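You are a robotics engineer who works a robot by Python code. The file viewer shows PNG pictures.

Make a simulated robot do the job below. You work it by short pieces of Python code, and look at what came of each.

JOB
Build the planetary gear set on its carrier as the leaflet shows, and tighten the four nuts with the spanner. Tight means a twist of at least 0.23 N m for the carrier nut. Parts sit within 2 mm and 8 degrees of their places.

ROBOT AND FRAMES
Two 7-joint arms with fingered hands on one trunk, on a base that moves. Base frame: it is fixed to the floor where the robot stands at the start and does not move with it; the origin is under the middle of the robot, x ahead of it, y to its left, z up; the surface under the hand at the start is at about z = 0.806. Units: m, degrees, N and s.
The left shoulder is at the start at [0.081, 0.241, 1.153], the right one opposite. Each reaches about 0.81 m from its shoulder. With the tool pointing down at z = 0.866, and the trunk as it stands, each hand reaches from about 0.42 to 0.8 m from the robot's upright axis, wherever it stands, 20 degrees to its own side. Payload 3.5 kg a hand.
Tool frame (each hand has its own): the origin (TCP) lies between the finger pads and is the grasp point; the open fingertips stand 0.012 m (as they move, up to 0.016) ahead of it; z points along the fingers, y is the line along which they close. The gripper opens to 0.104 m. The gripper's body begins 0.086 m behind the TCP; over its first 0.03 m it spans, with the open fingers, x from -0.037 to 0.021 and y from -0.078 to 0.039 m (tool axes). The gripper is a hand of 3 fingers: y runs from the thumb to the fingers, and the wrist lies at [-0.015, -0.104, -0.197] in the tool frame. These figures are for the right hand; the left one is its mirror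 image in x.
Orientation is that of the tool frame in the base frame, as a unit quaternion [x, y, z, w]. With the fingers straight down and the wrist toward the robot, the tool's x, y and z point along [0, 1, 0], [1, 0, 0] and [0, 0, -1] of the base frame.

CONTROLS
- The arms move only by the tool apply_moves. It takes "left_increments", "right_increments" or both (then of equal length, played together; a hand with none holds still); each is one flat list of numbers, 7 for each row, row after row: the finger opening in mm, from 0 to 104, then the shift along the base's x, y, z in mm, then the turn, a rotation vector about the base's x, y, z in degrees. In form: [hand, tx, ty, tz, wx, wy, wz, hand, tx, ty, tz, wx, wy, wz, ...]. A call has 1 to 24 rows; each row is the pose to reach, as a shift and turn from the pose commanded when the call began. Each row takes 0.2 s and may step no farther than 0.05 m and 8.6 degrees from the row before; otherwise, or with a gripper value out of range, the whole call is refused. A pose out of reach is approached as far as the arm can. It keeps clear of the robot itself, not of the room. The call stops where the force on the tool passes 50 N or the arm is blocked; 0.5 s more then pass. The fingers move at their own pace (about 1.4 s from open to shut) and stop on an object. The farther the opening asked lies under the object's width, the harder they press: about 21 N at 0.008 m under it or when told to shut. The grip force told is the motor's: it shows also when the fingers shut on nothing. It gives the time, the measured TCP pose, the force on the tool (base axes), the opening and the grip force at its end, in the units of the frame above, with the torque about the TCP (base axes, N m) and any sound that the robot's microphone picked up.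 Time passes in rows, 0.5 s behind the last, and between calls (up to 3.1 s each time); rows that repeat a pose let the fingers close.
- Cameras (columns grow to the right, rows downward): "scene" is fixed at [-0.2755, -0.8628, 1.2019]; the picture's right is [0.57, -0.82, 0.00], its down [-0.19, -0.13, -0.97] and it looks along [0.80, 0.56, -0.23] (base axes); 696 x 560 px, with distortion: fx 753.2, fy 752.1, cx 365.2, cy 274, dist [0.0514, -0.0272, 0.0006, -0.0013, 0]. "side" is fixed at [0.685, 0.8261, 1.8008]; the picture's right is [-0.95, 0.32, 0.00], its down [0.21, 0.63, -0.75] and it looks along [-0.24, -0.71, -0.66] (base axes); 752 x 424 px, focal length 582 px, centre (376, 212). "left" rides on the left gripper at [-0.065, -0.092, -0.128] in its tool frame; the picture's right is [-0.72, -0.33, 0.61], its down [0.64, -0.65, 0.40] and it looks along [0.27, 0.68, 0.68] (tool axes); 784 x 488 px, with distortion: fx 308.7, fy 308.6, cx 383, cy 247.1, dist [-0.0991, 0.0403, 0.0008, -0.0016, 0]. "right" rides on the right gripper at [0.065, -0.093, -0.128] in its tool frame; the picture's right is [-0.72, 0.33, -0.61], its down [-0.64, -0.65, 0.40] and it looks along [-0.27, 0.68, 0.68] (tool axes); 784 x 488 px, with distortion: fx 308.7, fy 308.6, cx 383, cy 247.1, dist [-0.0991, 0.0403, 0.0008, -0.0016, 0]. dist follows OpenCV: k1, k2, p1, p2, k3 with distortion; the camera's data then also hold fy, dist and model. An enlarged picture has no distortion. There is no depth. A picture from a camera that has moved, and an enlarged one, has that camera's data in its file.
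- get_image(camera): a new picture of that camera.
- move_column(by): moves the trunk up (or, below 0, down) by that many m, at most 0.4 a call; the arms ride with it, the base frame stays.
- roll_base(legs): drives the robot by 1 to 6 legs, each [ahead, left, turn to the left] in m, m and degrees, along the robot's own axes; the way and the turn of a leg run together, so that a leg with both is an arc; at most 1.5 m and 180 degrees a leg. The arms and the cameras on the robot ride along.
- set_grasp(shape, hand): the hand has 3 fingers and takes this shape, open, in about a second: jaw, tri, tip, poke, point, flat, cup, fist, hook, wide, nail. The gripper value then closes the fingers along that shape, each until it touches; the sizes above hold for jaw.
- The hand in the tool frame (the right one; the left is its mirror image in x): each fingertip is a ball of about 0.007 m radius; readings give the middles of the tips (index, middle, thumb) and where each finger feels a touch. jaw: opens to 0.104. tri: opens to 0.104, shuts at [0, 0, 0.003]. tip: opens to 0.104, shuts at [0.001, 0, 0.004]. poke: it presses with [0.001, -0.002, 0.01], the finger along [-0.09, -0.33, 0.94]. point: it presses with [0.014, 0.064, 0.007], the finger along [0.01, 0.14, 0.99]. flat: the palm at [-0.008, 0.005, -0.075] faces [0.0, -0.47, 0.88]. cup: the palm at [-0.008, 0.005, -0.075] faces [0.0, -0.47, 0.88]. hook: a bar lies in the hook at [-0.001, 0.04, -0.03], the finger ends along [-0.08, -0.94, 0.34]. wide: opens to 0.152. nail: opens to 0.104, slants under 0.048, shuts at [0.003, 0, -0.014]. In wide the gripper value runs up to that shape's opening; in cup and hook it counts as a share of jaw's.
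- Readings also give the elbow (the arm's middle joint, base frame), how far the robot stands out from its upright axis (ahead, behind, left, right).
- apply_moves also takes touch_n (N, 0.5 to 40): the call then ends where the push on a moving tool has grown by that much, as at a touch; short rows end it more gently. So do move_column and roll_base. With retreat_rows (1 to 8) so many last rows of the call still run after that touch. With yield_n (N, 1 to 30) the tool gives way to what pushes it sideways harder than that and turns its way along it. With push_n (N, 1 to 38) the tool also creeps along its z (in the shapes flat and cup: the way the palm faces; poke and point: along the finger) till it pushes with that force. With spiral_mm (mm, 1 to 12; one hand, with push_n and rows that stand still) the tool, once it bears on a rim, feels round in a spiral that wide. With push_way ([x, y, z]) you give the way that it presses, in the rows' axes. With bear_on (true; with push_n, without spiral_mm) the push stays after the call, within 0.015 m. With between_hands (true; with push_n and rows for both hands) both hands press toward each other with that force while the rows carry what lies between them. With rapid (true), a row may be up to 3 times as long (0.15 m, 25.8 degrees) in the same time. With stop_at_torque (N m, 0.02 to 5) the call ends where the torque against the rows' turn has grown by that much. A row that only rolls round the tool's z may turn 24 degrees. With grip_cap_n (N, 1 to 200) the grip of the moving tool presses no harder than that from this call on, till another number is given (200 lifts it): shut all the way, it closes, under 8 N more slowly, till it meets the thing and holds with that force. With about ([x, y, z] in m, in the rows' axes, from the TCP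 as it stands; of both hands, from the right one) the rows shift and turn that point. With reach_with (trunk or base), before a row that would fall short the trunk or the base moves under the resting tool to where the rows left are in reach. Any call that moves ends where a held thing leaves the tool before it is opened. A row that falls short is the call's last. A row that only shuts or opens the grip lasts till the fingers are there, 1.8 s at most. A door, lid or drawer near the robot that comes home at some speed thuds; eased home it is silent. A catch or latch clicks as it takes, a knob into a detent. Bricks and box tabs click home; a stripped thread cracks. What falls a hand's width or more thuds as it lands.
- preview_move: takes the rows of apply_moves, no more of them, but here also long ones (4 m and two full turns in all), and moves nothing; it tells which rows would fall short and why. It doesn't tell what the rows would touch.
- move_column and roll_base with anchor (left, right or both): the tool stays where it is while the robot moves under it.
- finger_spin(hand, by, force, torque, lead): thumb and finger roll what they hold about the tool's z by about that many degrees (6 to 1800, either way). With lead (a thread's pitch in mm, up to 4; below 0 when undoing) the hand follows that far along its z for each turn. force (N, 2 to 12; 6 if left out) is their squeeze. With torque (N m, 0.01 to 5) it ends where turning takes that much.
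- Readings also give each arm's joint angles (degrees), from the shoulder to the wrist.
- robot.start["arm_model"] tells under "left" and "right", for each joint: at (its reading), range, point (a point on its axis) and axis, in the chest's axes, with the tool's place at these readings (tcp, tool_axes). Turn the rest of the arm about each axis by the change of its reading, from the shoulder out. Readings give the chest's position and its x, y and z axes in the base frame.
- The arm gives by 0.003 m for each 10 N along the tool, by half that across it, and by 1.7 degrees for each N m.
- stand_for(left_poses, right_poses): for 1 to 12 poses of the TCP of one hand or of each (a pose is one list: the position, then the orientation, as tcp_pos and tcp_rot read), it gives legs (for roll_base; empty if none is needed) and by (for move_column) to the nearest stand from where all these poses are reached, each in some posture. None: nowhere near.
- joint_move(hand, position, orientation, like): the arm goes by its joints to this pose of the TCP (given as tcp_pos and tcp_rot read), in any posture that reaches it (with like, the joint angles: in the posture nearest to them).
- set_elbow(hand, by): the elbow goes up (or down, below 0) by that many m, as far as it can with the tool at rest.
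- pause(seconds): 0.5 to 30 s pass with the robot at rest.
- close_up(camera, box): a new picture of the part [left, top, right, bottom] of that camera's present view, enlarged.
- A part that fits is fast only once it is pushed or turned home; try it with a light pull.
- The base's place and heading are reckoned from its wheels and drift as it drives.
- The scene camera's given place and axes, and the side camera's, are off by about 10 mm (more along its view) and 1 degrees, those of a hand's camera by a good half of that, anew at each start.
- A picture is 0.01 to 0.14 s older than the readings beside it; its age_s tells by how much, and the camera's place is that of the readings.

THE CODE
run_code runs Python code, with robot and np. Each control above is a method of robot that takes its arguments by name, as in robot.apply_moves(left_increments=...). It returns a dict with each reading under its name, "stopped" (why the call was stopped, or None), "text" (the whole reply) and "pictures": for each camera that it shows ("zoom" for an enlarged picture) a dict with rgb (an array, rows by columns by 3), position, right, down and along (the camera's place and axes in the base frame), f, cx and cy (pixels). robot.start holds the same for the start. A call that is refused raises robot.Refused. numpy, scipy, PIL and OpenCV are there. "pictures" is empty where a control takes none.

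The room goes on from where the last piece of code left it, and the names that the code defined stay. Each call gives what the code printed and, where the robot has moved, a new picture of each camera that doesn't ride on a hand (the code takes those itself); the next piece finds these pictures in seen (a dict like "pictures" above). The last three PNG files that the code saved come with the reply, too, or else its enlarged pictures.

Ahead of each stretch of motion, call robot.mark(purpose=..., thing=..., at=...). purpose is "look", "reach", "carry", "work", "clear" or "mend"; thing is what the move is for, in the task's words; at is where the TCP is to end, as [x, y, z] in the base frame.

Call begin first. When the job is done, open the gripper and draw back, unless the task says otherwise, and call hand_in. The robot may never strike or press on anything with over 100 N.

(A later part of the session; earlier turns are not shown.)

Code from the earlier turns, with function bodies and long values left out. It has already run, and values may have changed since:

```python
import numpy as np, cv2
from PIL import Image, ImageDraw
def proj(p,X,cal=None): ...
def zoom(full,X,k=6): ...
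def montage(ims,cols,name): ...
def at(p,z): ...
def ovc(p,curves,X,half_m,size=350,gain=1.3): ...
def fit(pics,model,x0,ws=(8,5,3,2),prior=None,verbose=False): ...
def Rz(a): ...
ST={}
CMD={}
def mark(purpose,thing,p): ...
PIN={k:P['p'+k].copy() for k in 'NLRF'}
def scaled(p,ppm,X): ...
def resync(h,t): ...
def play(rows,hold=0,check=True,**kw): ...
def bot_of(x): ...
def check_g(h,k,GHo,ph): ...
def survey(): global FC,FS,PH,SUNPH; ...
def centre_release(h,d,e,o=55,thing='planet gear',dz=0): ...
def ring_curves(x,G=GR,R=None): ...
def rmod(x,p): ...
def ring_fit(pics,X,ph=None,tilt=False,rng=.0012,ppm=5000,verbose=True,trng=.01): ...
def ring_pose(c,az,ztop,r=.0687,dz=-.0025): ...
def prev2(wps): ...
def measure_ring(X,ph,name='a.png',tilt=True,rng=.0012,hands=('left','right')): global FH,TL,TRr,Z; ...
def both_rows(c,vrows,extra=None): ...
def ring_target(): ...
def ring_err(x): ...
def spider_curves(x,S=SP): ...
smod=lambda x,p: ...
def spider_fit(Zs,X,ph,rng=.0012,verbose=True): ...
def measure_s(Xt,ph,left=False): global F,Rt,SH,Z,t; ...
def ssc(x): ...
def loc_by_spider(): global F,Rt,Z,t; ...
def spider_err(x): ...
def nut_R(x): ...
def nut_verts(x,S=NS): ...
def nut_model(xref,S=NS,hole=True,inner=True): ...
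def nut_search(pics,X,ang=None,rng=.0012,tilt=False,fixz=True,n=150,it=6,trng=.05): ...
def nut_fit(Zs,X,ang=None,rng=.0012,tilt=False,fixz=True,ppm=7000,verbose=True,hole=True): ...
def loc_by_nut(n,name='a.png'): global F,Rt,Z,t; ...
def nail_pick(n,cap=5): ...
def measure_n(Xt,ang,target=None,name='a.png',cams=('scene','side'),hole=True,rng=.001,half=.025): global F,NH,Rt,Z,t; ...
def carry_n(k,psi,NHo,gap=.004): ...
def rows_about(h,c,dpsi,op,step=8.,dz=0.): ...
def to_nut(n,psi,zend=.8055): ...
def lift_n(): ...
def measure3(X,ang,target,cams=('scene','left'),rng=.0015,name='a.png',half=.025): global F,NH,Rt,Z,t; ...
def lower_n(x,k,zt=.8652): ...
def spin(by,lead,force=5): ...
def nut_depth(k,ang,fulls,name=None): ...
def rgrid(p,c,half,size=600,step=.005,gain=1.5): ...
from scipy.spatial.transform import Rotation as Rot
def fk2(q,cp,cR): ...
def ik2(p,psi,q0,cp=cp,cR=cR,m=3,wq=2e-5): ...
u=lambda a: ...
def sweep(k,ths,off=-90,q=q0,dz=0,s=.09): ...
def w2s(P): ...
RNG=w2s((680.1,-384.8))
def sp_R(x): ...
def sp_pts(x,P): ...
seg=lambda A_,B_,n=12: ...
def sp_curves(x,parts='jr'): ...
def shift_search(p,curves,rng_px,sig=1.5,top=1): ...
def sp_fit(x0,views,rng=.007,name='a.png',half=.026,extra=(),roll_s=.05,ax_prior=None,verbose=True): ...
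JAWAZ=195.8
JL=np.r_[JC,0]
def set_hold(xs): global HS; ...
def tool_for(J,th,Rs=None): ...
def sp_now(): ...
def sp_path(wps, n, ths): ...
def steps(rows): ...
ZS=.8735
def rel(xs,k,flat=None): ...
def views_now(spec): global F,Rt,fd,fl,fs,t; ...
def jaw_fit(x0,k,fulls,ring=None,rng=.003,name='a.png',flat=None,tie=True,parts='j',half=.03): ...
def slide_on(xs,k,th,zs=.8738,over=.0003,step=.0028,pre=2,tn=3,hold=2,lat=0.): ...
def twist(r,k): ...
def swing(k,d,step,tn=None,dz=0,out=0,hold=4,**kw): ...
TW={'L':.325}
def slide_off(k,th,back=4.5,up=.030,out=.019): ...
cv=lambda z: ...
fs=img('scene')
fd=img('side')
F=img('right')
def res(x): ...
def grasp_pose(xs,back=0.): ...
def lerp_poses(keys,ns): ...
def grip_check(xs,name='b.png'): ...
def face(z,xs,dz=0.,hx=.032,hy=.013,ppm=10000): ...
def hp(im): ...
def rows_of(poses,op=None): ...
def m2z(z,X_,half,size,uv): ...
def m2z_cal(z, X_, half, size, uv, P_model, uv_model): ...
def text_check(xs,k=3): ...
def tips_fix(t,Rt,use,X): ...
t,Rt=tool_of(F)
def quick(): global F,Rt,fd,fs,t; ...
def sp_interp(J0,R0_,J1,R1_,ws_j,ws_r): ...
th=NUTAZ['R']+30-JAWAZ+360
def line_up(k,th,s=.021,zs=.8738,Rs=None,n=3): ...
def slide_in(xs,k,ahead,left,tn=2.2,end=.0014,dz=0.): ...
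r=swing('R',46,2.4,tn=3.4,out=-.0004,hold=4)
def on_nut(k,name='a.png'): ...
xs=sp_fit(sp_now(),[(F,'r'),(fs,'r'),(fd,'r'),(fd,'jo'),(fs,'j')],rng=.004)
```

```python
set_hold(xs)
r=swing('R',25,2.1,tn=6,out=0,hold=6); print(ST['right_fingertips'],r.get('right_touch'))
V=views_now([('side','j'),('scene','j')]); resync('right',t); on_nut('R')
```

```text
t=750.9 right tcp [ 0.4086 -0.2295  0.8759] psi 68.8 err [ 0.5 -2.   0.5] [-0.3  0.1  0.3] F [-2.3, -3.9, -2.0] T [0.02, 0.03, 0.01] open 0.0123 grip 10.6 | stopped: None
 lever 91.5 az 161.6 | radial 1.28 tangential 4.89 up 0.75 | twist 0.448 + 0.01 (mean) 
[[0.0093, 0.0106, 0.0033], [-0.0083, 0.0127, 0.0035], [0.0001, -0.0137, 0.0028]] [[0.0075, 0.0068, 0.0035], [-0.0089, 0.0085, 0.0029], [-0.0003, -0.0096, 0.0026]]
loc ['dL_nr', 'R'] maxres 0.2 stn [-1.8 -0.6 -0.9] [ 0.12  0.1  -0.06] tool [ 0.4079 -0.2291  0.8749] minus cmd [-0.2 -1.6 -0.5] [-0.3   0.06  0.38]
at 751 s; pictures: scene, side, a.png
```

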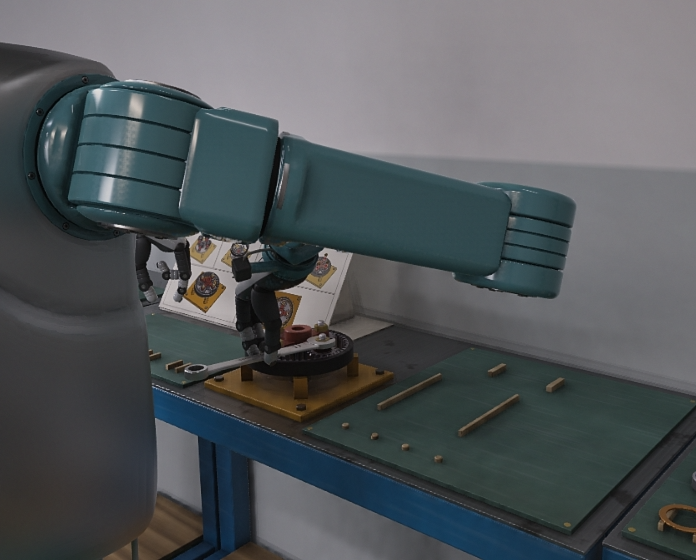

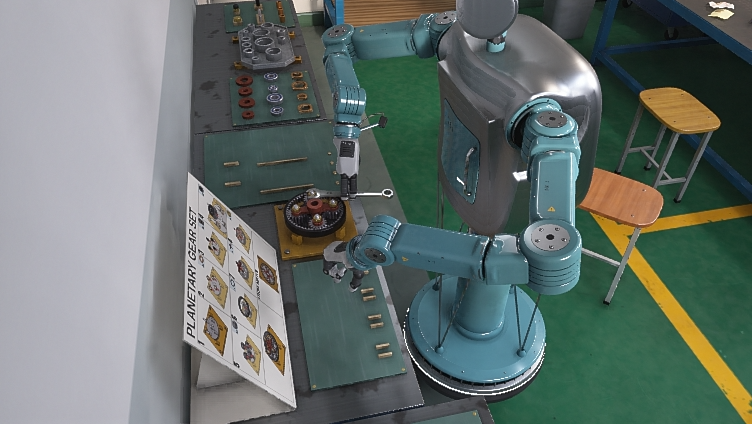

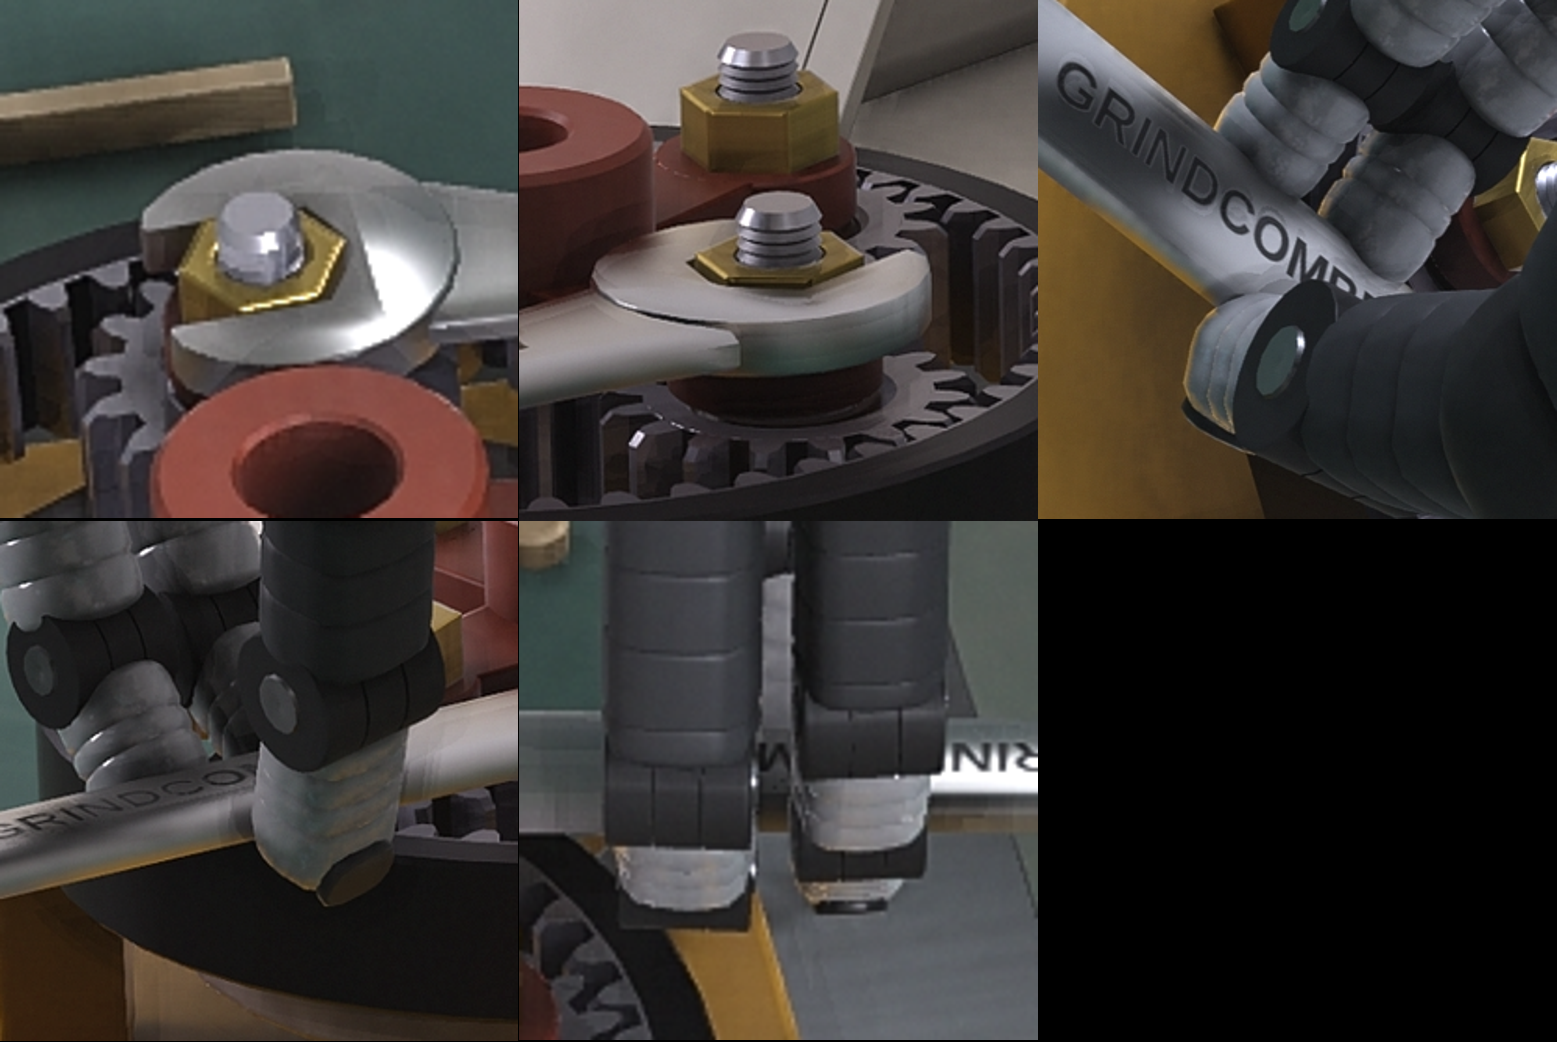

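```python
TW['R']=.46
def unload(k,back=4.5,**kw):
    p0,R0=CMD['right']; c=at(PIN[k],p0[2]); a=(p0-c)/np.linalg.norm(p0-c); poses=[]
    for w in (.35,.7,1,1,1): Q=Rz(back*w); poses.append((c+Q@(p0-c+a*.001*w),Q@R0))
    r=play({'right':rows_of(poses)},**kw); print(ST['right_fingertips'],r.get('right_touch')); twist(r,k); return r
r=unload('R',4.2,grip_cap_n=7)
V=views_now([('side','jo'),('scene','j'),('right','r'),('scene','r'),('side','r')]); resync('right',t)
xs=sp_fit(sp_now(),V,rng=.004); xs[3]%=.360; rel(xs,'R'); text_check(xs); grip_check(xs)
```

```text
t=752.0 right tcp [ 0.407  -0.234   0.8757] psi 72.6 err [1.8 1.3 0.8] [ 0.2 -0.  -0. ] F [1.3, 0.3, -1.6] T [0.05, -0.02, 0.01] open 0.012 grip 6.5 | stopped: None
[[0.0087, 0.0114, 0.0039], [-0.009, 0.0136, 0.0046], [-0.0003, -0.013, 0.0028]] [[0.0089, 0.0075, 0.0039], [-0.0095, 0.0093, 0.0049], [-0.0001, -0.0092, 0.0031]]
 lever 92.1 az 166.8 | radial -0.78 tangential -0.35 up 0.11 | twist -0.032 + 0.01 (mean) 
loc ['dL_nr', 'R'] maxres 0.3 stn [-1.6 -0.5 -0.7] [ 0.21  0.11 -0.08] tool [ 0.4064 -0.2332  0.8755] minus cmd [1.2 2.  0.6] [ 0.37 -0.11  0.21]
   side jo [-0.2 -0.3] 0.46;   scene j [0.2 0.3] 0.56;   right r [0.3 0. ] 0.58;   scene r [-0.8  1. ] 0.8;   side r [0.2 0.8] 0.87;
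 spanner G [ 0.4043 -0.2344  0.8729] J [ 0.4926 -0.2567  0.8721] theta 163.80 pitch(ring up) 0.51 roll 0.07 [0.58, 0.92, 0.86, 0.98, 1.0]
 nut ahead 2.26 left 0.31 up 1.39 mm; jaw minus nut -2.21 deg
-0.001 -1.1 -1.5 0.83 | 0 -0.1 0.1 0.84 | 0.001 0.9 1.8 0.84 |  tips in spanner frame [[6.6, -13.3, -1.6], [-11.1, -15.2, -1.2], [-1.9, 11.3, -0.5]] G in tool [ 1.8 -1.7  2.4] rot [ 1.3 -3.3  1. ]
at 752 s; pictures: scene, side, a.png, c.png, b.png
```

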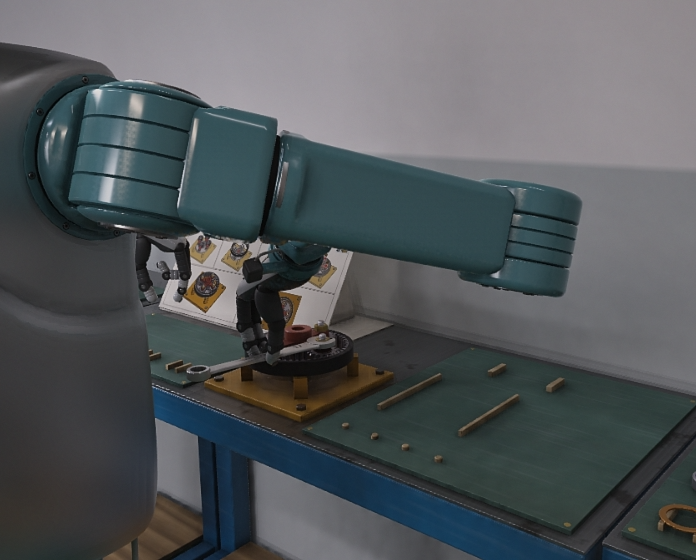

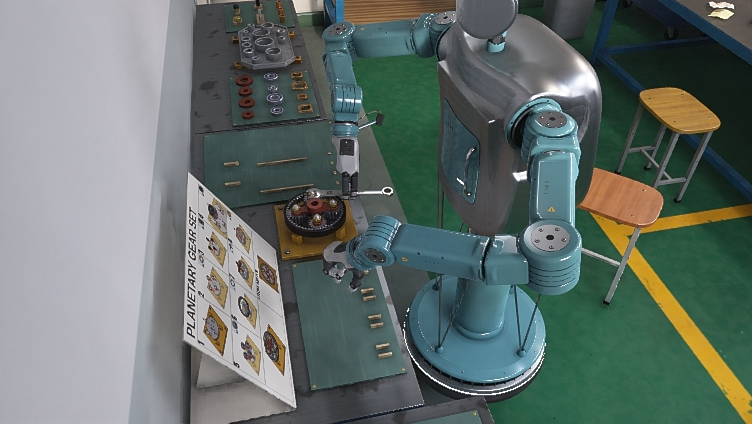

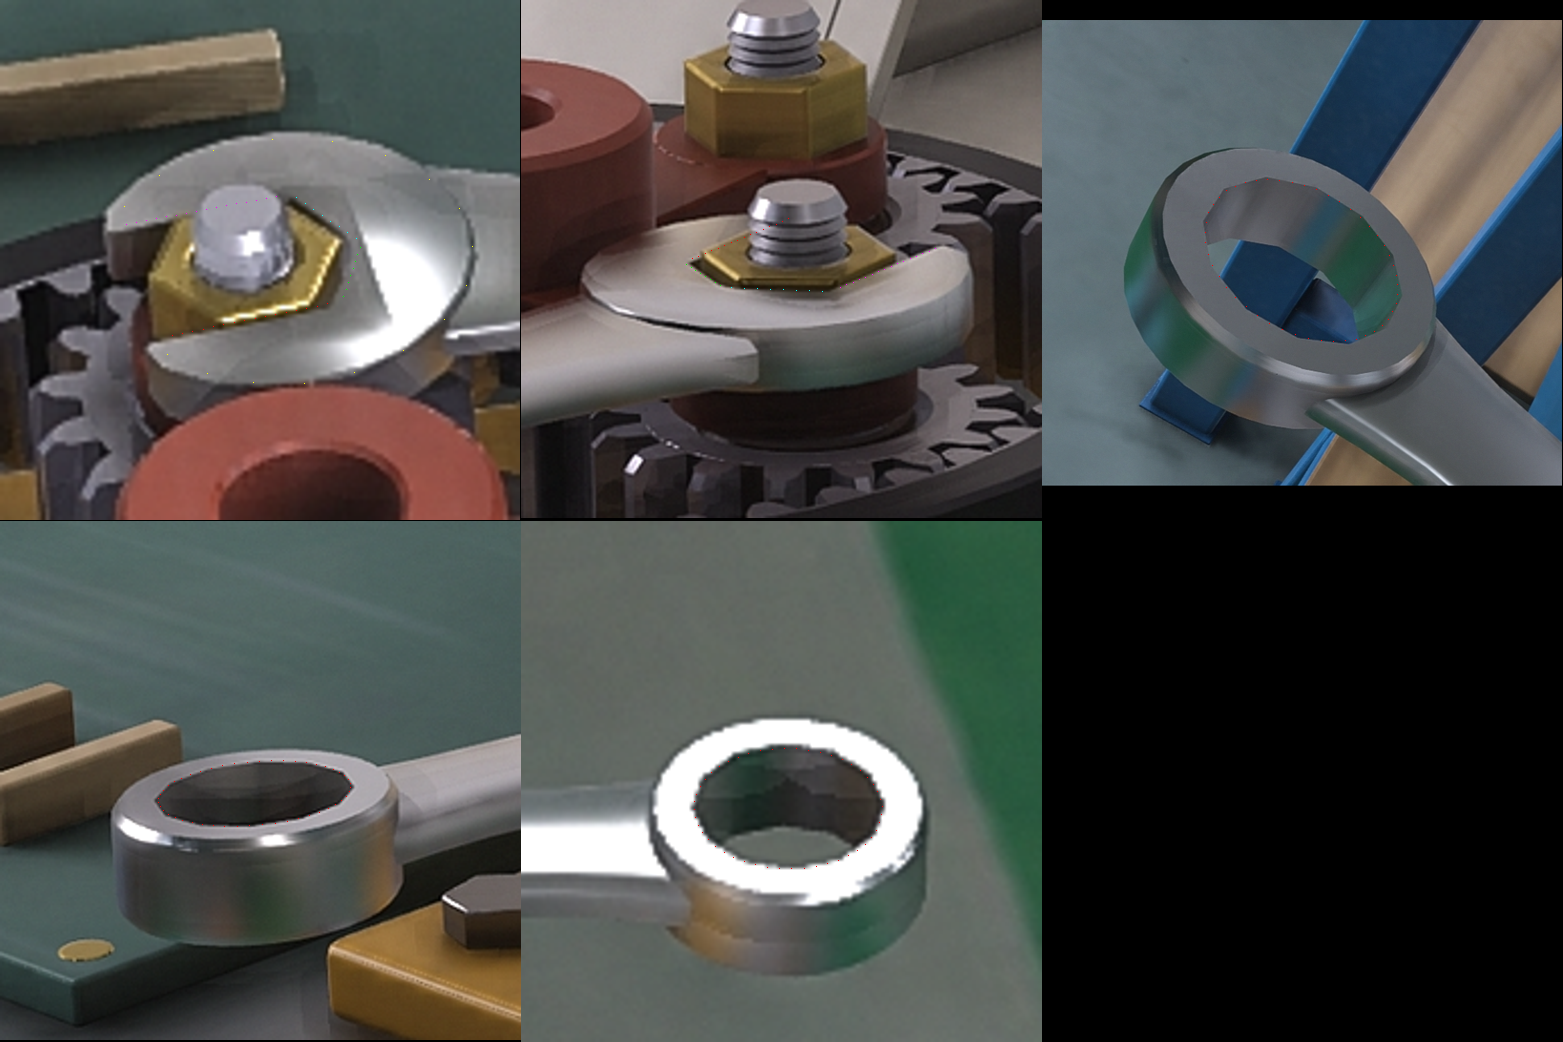

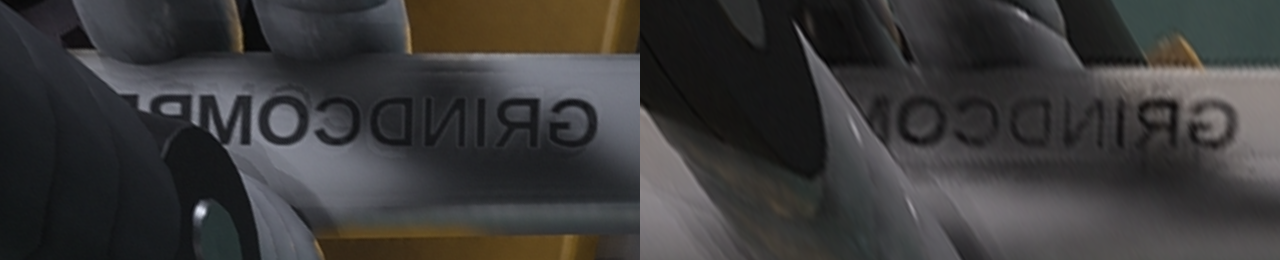

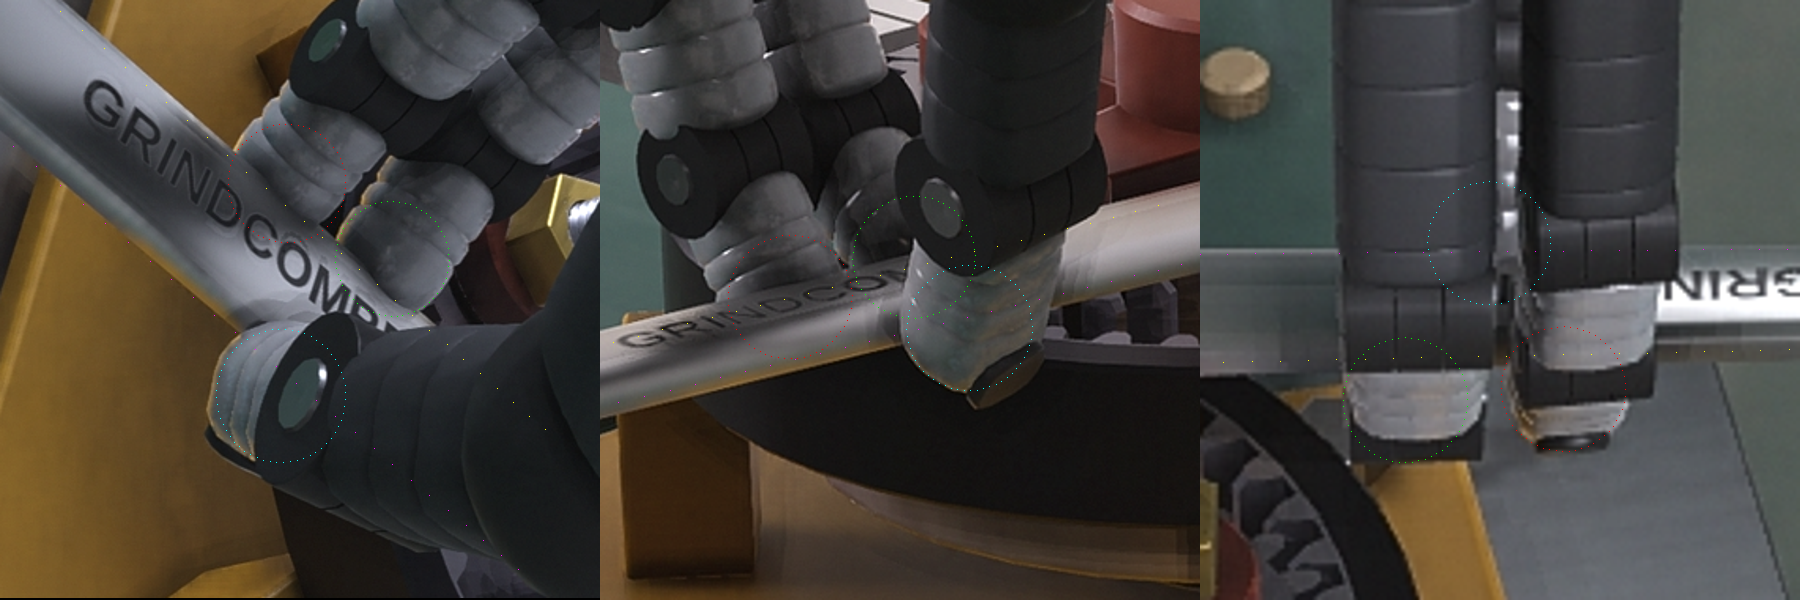

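```python
import inspect
quick()
on_nut('R')
montage([Image.fromarray(fs['rgb']),Image.fromarray(fd['rgb']),Image.fromarray(F['rgb'])],2,'b.png')
print(F['tips']*1000)
```

```text
[[  8.7  11.4   3.9]
 [ -9.   13.6   4.6]
 [ -0.3 -13.    2.8]]
at 752 s; pictures: a.png, b.png
```

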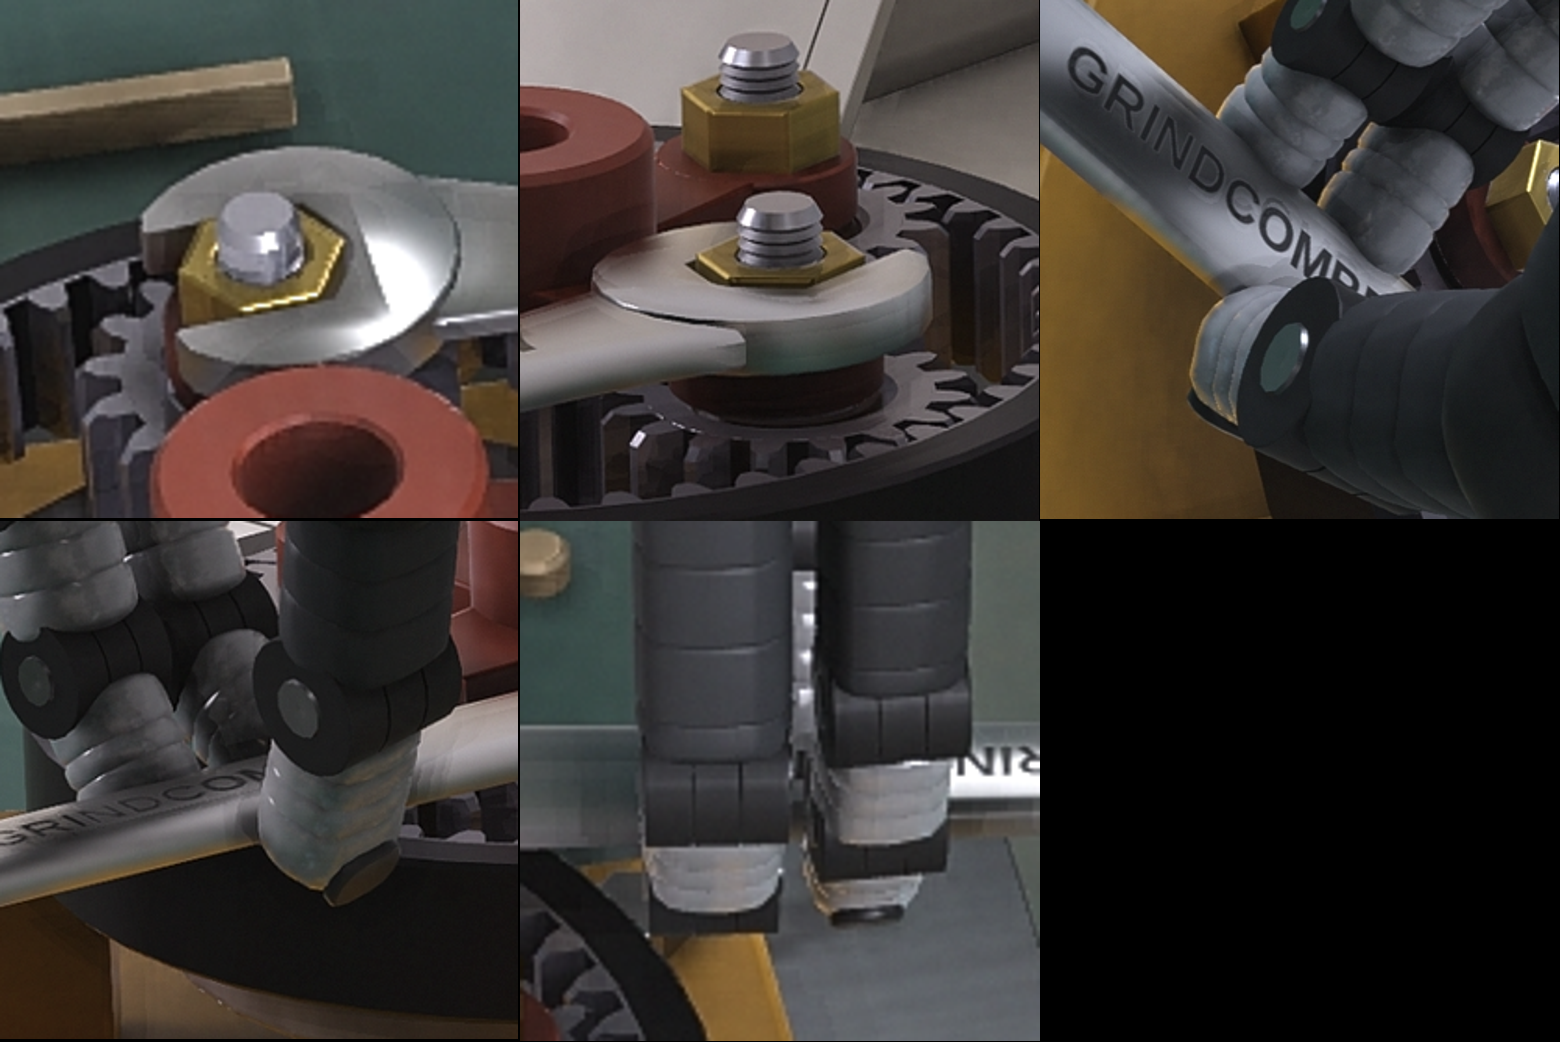

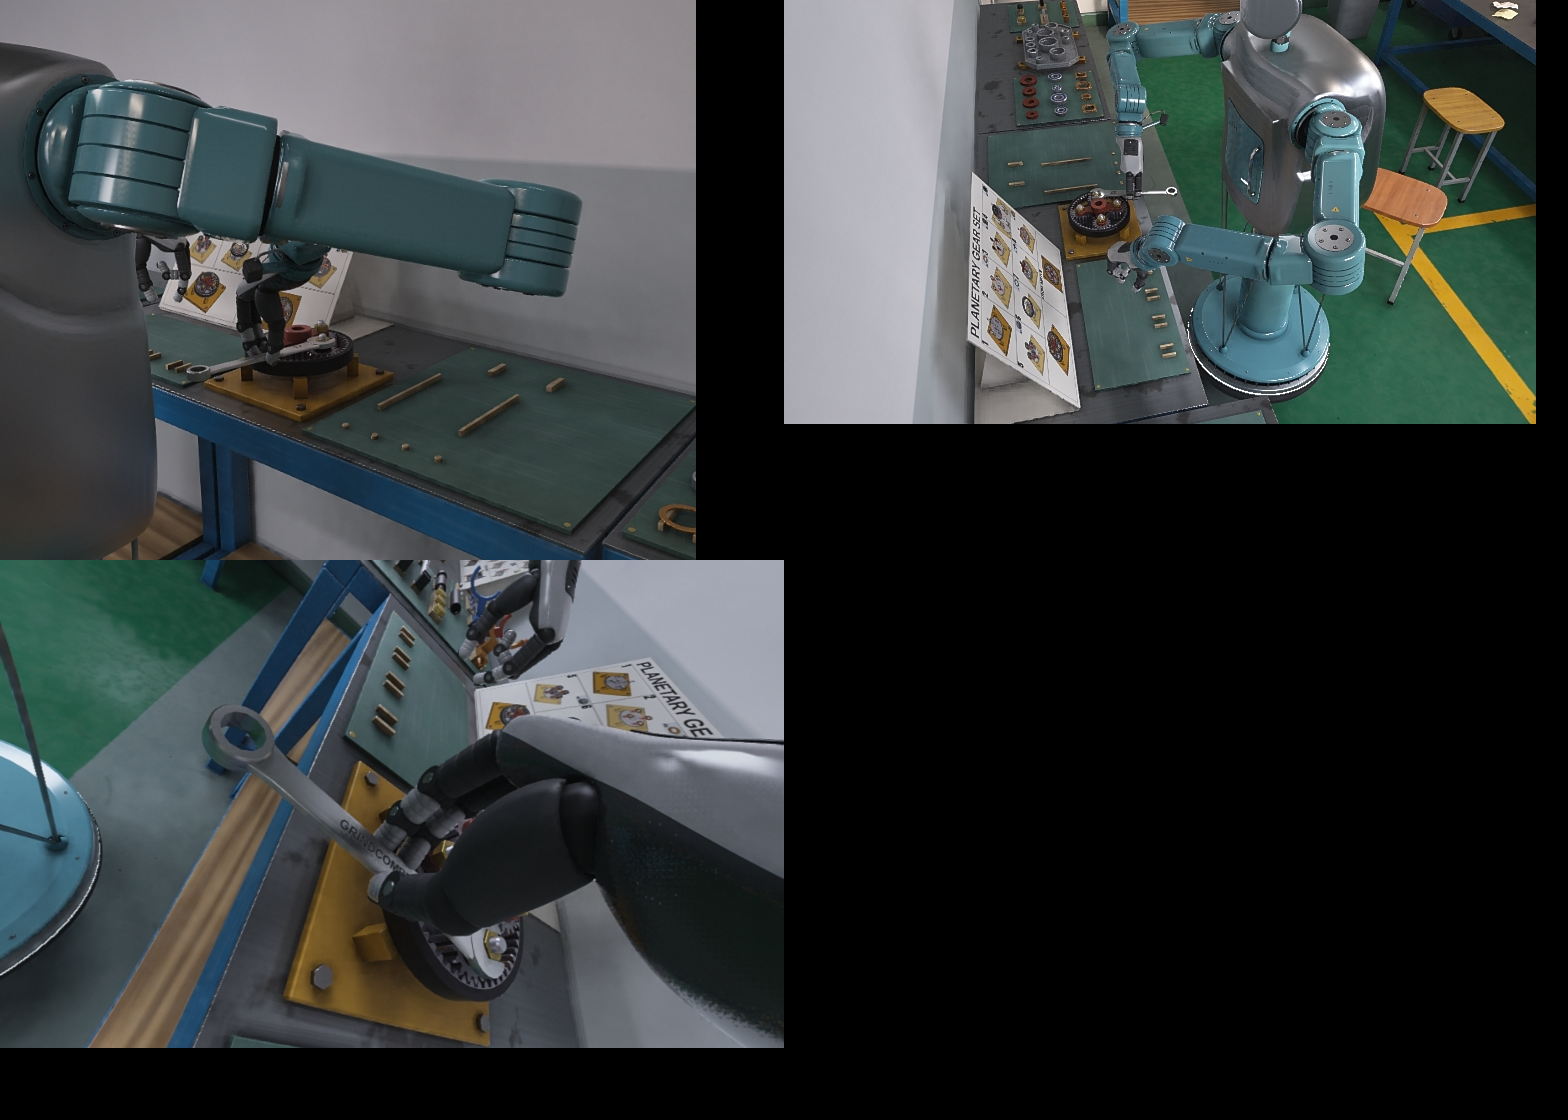

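```python
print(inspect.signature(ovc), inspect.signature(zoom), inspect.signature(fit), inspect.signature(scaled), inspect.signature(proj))
def stick(x0,y0,az,L,w,h):
    a=u(az); b=u(az+90); o=np.array([x0,y0,.8062]); P=lambda s,q,z:o+a*s+b*q*w/2+[0,0,z]
    seg=lambda A,B:np.linspace(A,B,30)
    return [seg(P(0,1,h),P(L,1,h)),seg(P(0,-1,h),P(L,-1,h)),seg(P(0,1,h),P(0,-1,h)),seg(P(L,1,h),P(L,-1,h)),seg(P(0,1,0),P(L,1,0)),seg(P(0,-1,0),P(L,-1,0)),seg(P(0,1,0),P(0,-1,0))]
cs=stick(.470,-.363,-5.7,.135,.008,.008)+stick(.459,-.485,-5.7,.135,.008,.008)
XA=np.array([.50,-.366,.81]); XB=np.array([.49,-.488,.81]); XC=np.array([.675,-.413,.81])
montage([ovc(zoom(f,X),cs,X,.04,size=520) for f in (fs,fd) for X in (XA,XB,XC)],3,'a.png')
```

```text
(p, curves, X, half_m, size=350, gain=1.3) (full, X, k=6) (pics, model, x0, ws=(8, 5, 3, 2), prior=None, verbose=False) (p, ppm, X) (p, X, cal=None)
at 752 s; pictures: a.png
```

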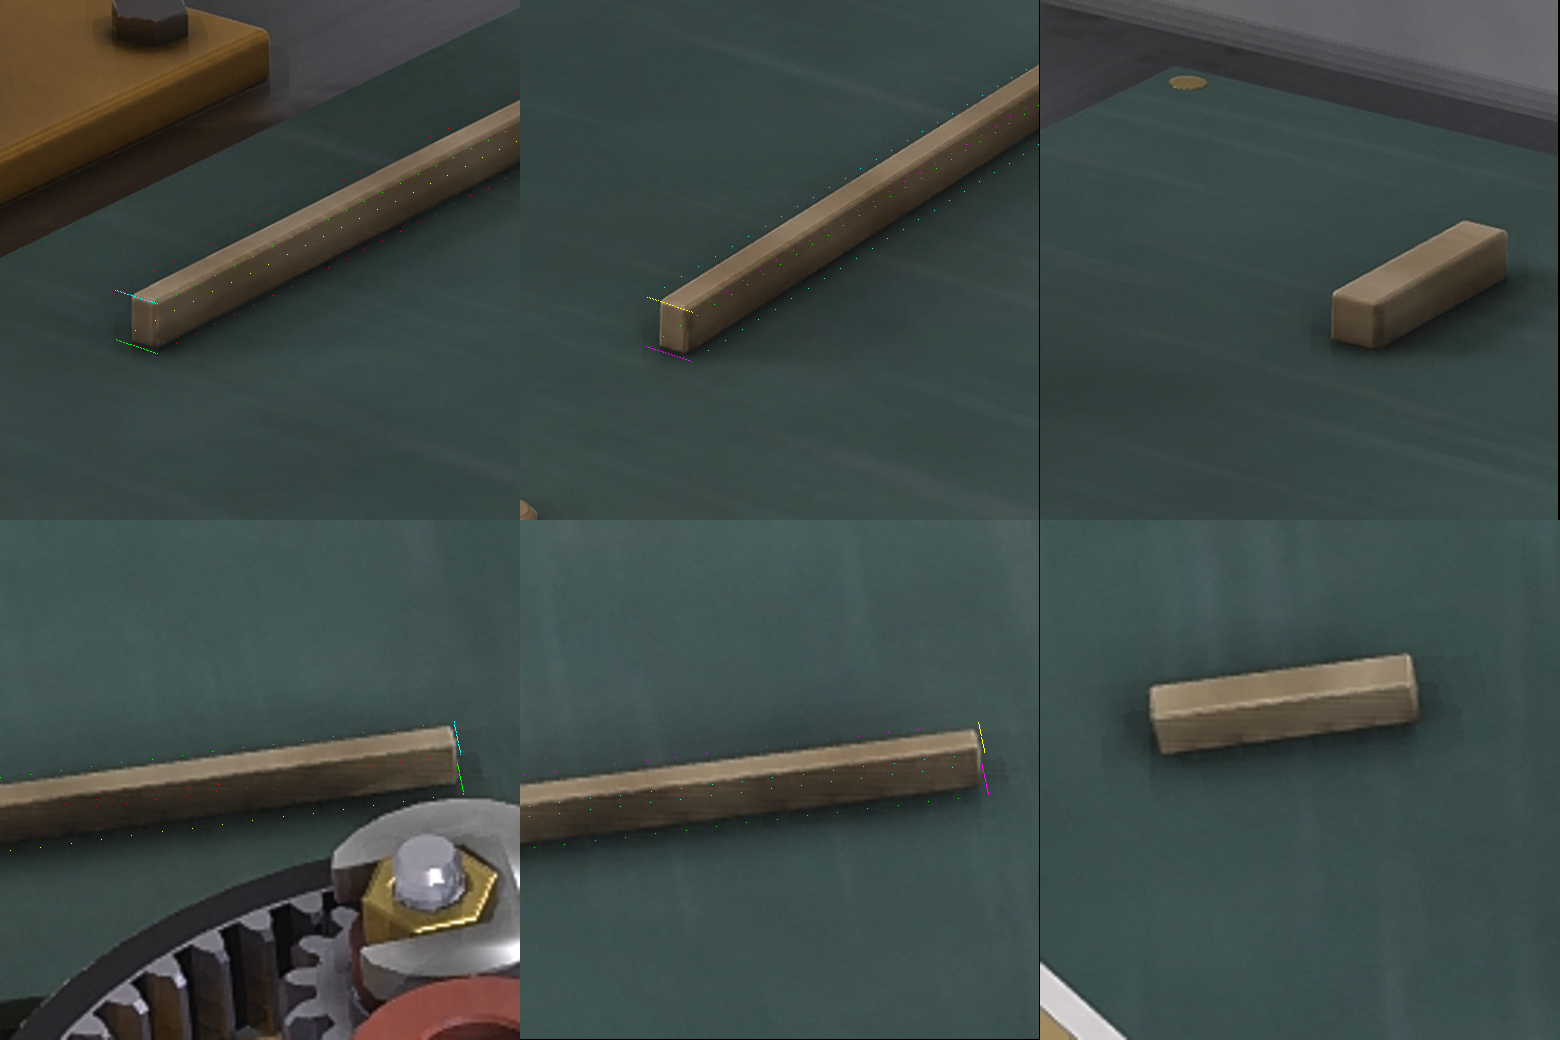

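```python
set_hold(xs)
GS=np.array([.515,-.432,.817]); THS=85.
Jend=GS+Rz(THS)@JL+[0,0,.012]
pe,Re=tool_for(Jend,THS)
p0,R0=CMD['right']; b=-u(163.8+JAWAZ)
poses=[(p0+b*s+[0,0,z],R0) for s,z in ((.001,0),(.003,0),(.006,0),(.011,0),(.016,.0005),(.019,.004),(.020,.012),(.020,.022))]
p1=poses[-1][0]
sv=CMD['right']; CMD['right']=(p1,R0)
path=sp_path([p1,p1+[0.003,-0.004,.010],at(pe,.90)+[-.01,.015,0],pe],22,(163.8,THS))
print(steps(rows_of(path)))
CMD['right']=sv
for p,R in path[::2]:
    Rs=R@HS[1]; G=p+R@HS[0]; print(G.round(3),(G+Rs@JL).round(3),(G+Rs@np.r_[RNG,0]).round(3))
pv=robot.preview_move(right_increments=rows_of((poses+path)[1::2]).ravel().tolist()); print(pv['text'][:600])
```

```text
(np.float64(21.5), np.float64(7.3))
[ 0.385 -0.235  0.896] [ 0.473 -0.257  0.895] [ 0.295 -0.208  0.897]
[ 0.391 -0.245  0.904] [ 0.479 -0.271  0.903] [ 0.303 -0.213  0.904]
[ 0.412 -0.277  0.903] [ 0.491 -0.324  0.903] [ 0.334 -0.225  0.904]
[ 0.435 -0.312  0.902] [ 0.5   -0.376  0.901] [ 0.372 -0.243  0.902]
[ 0.458 -0.346  0.9  ] [ 0.505 -0.425  0.9  ] [ 0.414 -0.264  0.901]
[ 0.481 -0.381  0.899] [ 0.507 -0.468  0.899] [ 0.458 -0.29   0.899]
[ 0.502 -0.413  0.896] [ 0.506 -0.503  0.896] [ 0.501 -0.319  0.896]
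[ 0.508 -0.421  0.879] [ 0.503 -0.512  0.879] [ 0.517 -0.328  0.879]
[ 0.51  -0.425  0.86 ] [ 0.506 -0.516  0.86 ] [ 0.519 -0.332  0.86 ]
[ 0.513 -0.429  0.842] [ 0.508 -0.52   0.842] [ 0.522 -0.336  0.842]
[ 0.515 -0.432  0.83 ] [ 0.51  -0.523  0.83 ] [ 0.524 -0.338  0.83 ]
every row is in reach
right fingertips at the last pose, as now bent (base frame): [[0.529, -0.427, 0.828], [0.528, -0.445, 0.829], [0.503, -0.434, 0.83]]
at 752 s; pictures: scene, side
```

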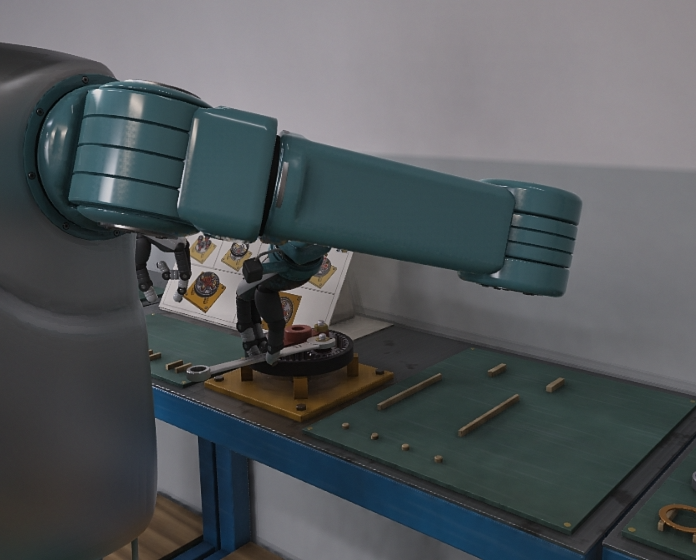

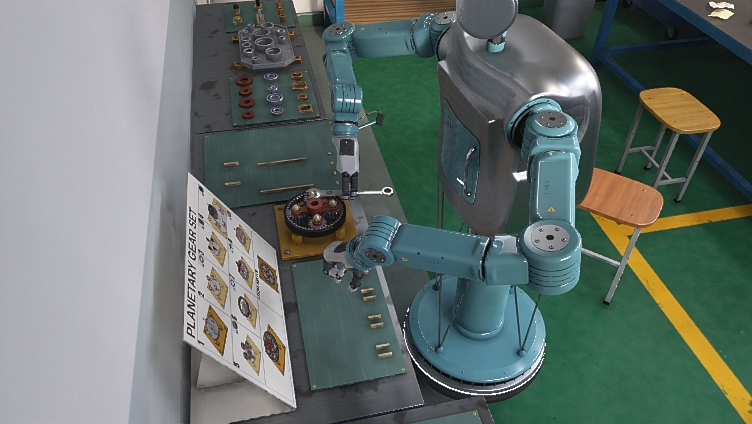

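```python
mark('mend','spanner: off the right nut and onto the long rests for a fresh grip',pe)
r=play({'right':rows_of(poses)},grip_cap_n=8); print(ST['right_fingertips'],r.get('right_touch'),ST['right_opening'])
if not r['stopped'] and ST['right_opening']>.010:
    r=play({'right':rows_of(path+[path[-1]]*2)}); print(ST['right_fingertips'],r.get('right_touch'),ST['right_opening'])
V=views_now([('right','r'),('scene','j'),('scene','r'),('side','j'),('side','r')]); resync('right',t)
print(F['tips']*1000)
xs=sp_fit(sp_now(),V,.010)
```

```text
t=754.0 right tcp [ 0.3861 -0.2332  0.8979] psi 72.9 err [-0.3 -0.1  0.4] [ 0.1 -0.1  0.2] F [0.3, -0.8, -2.1] T [-0.02, -0.02, 0.0] open 0.0115 grip 8.2 | stopped: None
[[0.0087, 0.0114, 0.0039], [-0.008, 0.0131, 0.0037], [-0.0002, -0.0129, 0.0031]] [[0.0094, 0.0087, 0.0042], [-0.0074, 0.0084, 0.0034], [-0.0006, -0.009, 0.0036]] 0.0115
t=758.8 right tcp [ 0.5155 -0.4355  0.8311] psi -6.0 err [-1.  -1.7 -0.5] [-0.1 -0.2  0.2] F [0.4, -0.1, -1.8] T [-0.01, -0.01, -0.02] open 0.0116 grip 7.7 | stopped: None
[[0.0087, 0.0114, 0.0039], [-0.009, 0.0126, 0.0038], [-0.0002, -0.0129, 0.0031]] [[0.0094, 0.0083, 0.0044], [-0.0085, 0.009, 0.0045], [-0.0004, -0.009, 0.0027]] 0.0116
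loc ['dR_fl'] maxres 0.1 stn [-0.3 -1.1 -0.6] [-0.02  0.04 -0.05] tool [ 0.516  -0.4348  0.8318] minus cmd [-0.5 -1.   0.2] [-0.08 -0.14  0.24]
[[  8.7  11.4   3.9]
 [ -9.   12.6   3.8]
 [ -0.2 -12.9   3.1]]
   right r [ 1.2 -1.7] 0.73;   scene j [0.  3.8] 0.73;   scene r [ 0.2 -1.5] 0.71;   side j [-4.3  0. ] 0.39;   side r [-0.2 -0.7] 0.71;
 spanner G [ 0.515  -0.4329  0.8278] J [ 0.5104 -0.5238  0.8243] theta 85.08 pitch(ring up) 2.17 roll 1.23 [0.45, 0.81, 0.96, 0.5, 1.0]
at 759 s; pictures: scene, side, a.png
```

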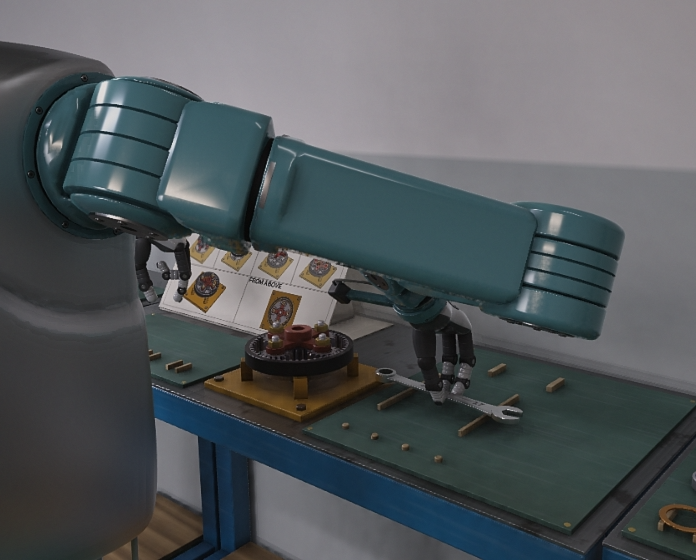

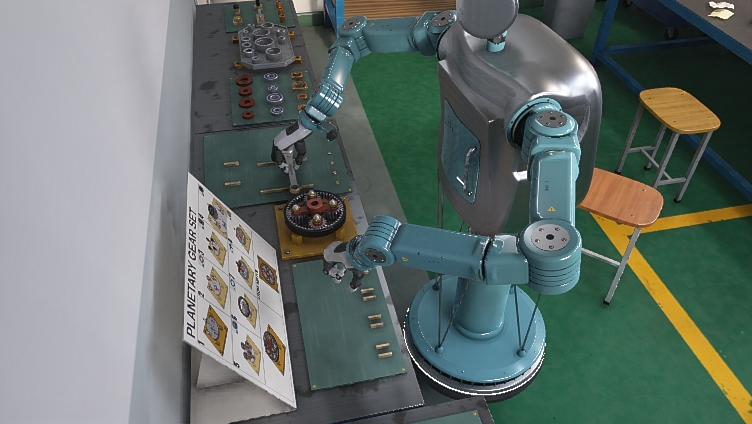

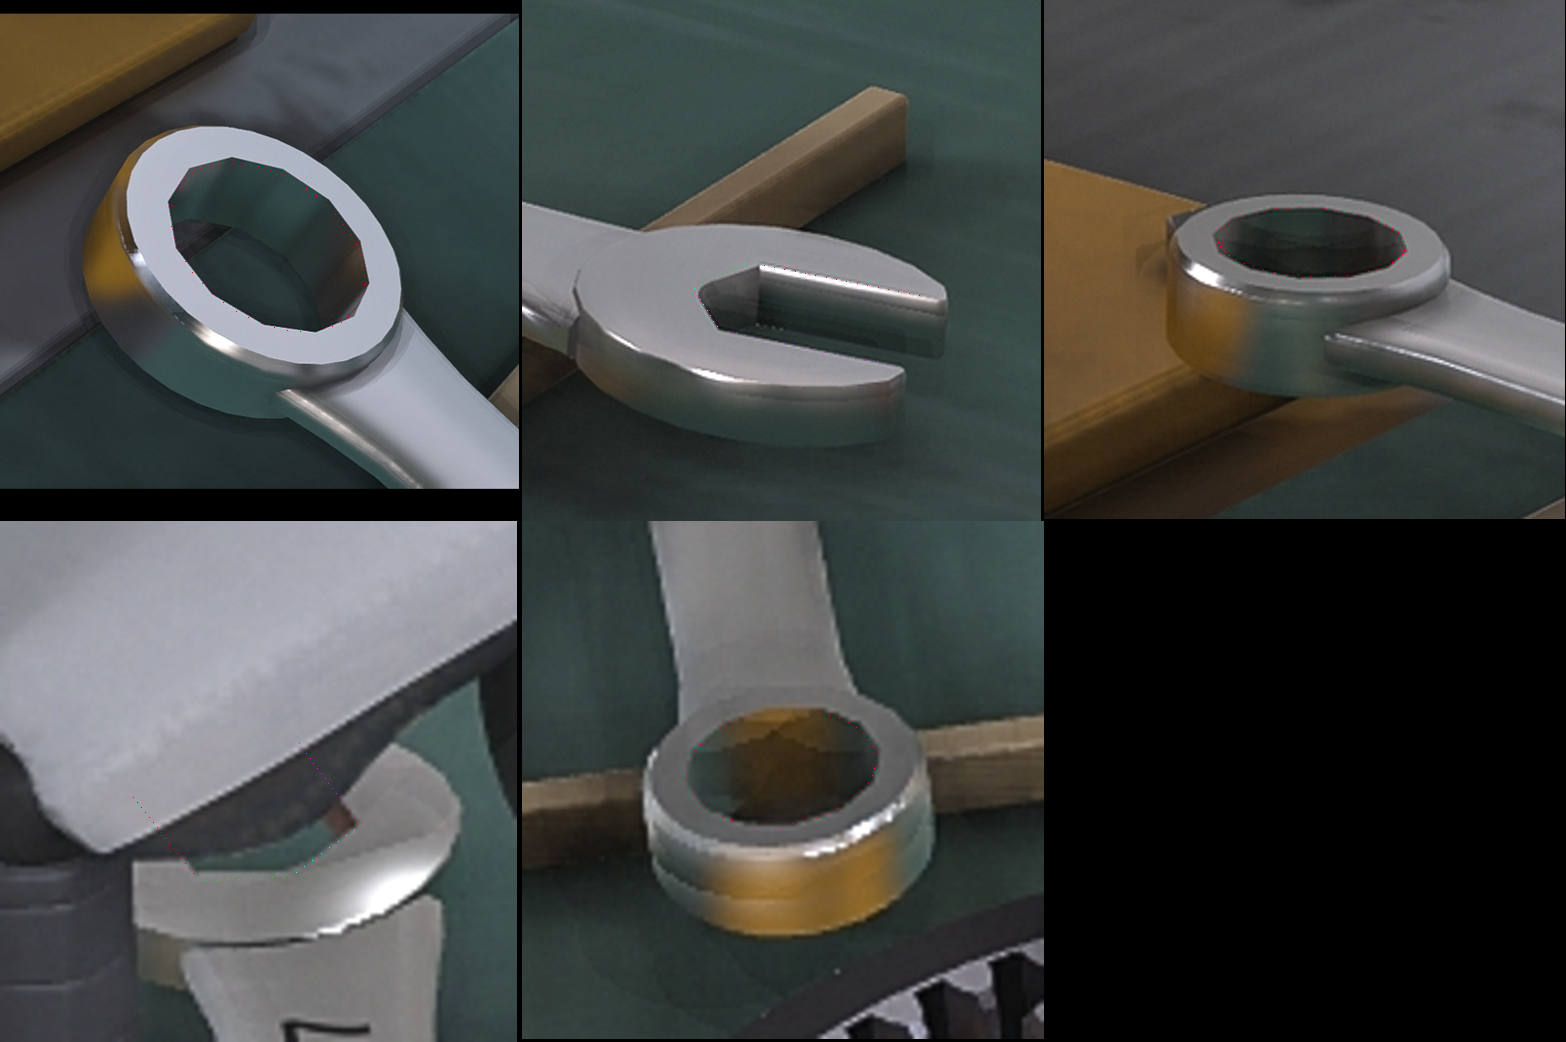

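```python
xs[3]%=.360; set_hold(xs); grip_check(xs)
key=tool_for(np.r_[xs[:2],.8172]+Rz(85.)@JL,85.)
p0,R0=CMD['right']; rv=Rot.from_matrix(key[1]@R0.T).as_rotvec()
poses=[(p0+(key[0]-p0)*a,Rot.from_rotvec(rv*b).as_matrix()@R0) for a,b in ((.3,.4),(.6,.8),(.82,1),(.94,1),(1,1))]
rows=rows_of(poses+[poses[-1]]*3); rows[-2:,0]=30
r=play({'right':rows}); print(ST['right_fingertips'],r.get('right_touch'),ST['right_opening'])
V=views_now([('right','r'),('scene','j'),('scene','r'),('side','r')]); resync('right',t)
xs=sp_fit(np.r_[xs[:2],.817,.085,0,0],V,.005); xs[3]%=.360; grip_check(xs)
```

```text
tips in spanner frame [[6.5, -12.8, -0.2], [-11.2, -13.6, 1.7], [-1.9, 11.7, 0.5]] G in tool [ 2.  -1.3  3.9] rot [ 2.3 -5.5  1. ]
t=761.5 right tcp [ 0.5172 -0.4345  0.8222] psi -6.0 err [1.3 0.1 0.9] [-0.1  0.3  0.2] F [-0.8, 0.7, -1.0] T [-0.01, 0.02, -0.01] open 0.0278 grip 0.1 | stopped: None
[[0.0089, 0.0225, 0.0047], [-0.0084, 0.0221, 0.0039], [-0.0003, -0.0228, 0.0029]] None 0.0278
loc ['dR_fl'] maxres 0.0 stn [ 0.   0.5 -0. ] [0.01 0.   0.02] tool [ 0.5169 -0.4346  0.8215] minus cmd [1.  0.  0.2] [-0.15  0.12  0.25]
   right r [-0.3  0. ] 0.77;   scene j [ 0.8 -0.3] 0.75;   scene r [-0.3  0.3] 0.75;   side r [0.3 0. ] 0.64;
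 spanner G [ 0.5155 -0.4329  0.817 ] J [ 0.5119 -0.5239  0.8168] theta 85.74 pitch(ring up) 0.01 roll 2.00 [0.35, 0.81, 0.88, 1.0]
 tips in spanner frame [[6.1, -24.5, 0.7], [-11.0, -23.4, 3.1], [-1.6, 21.2, 0.1]] G in tool [ 2.  -1.8  4.3] rot [ 4.  -5.6  1.8]
at 762 s; pictures: scene, side, a.png, b.png
```

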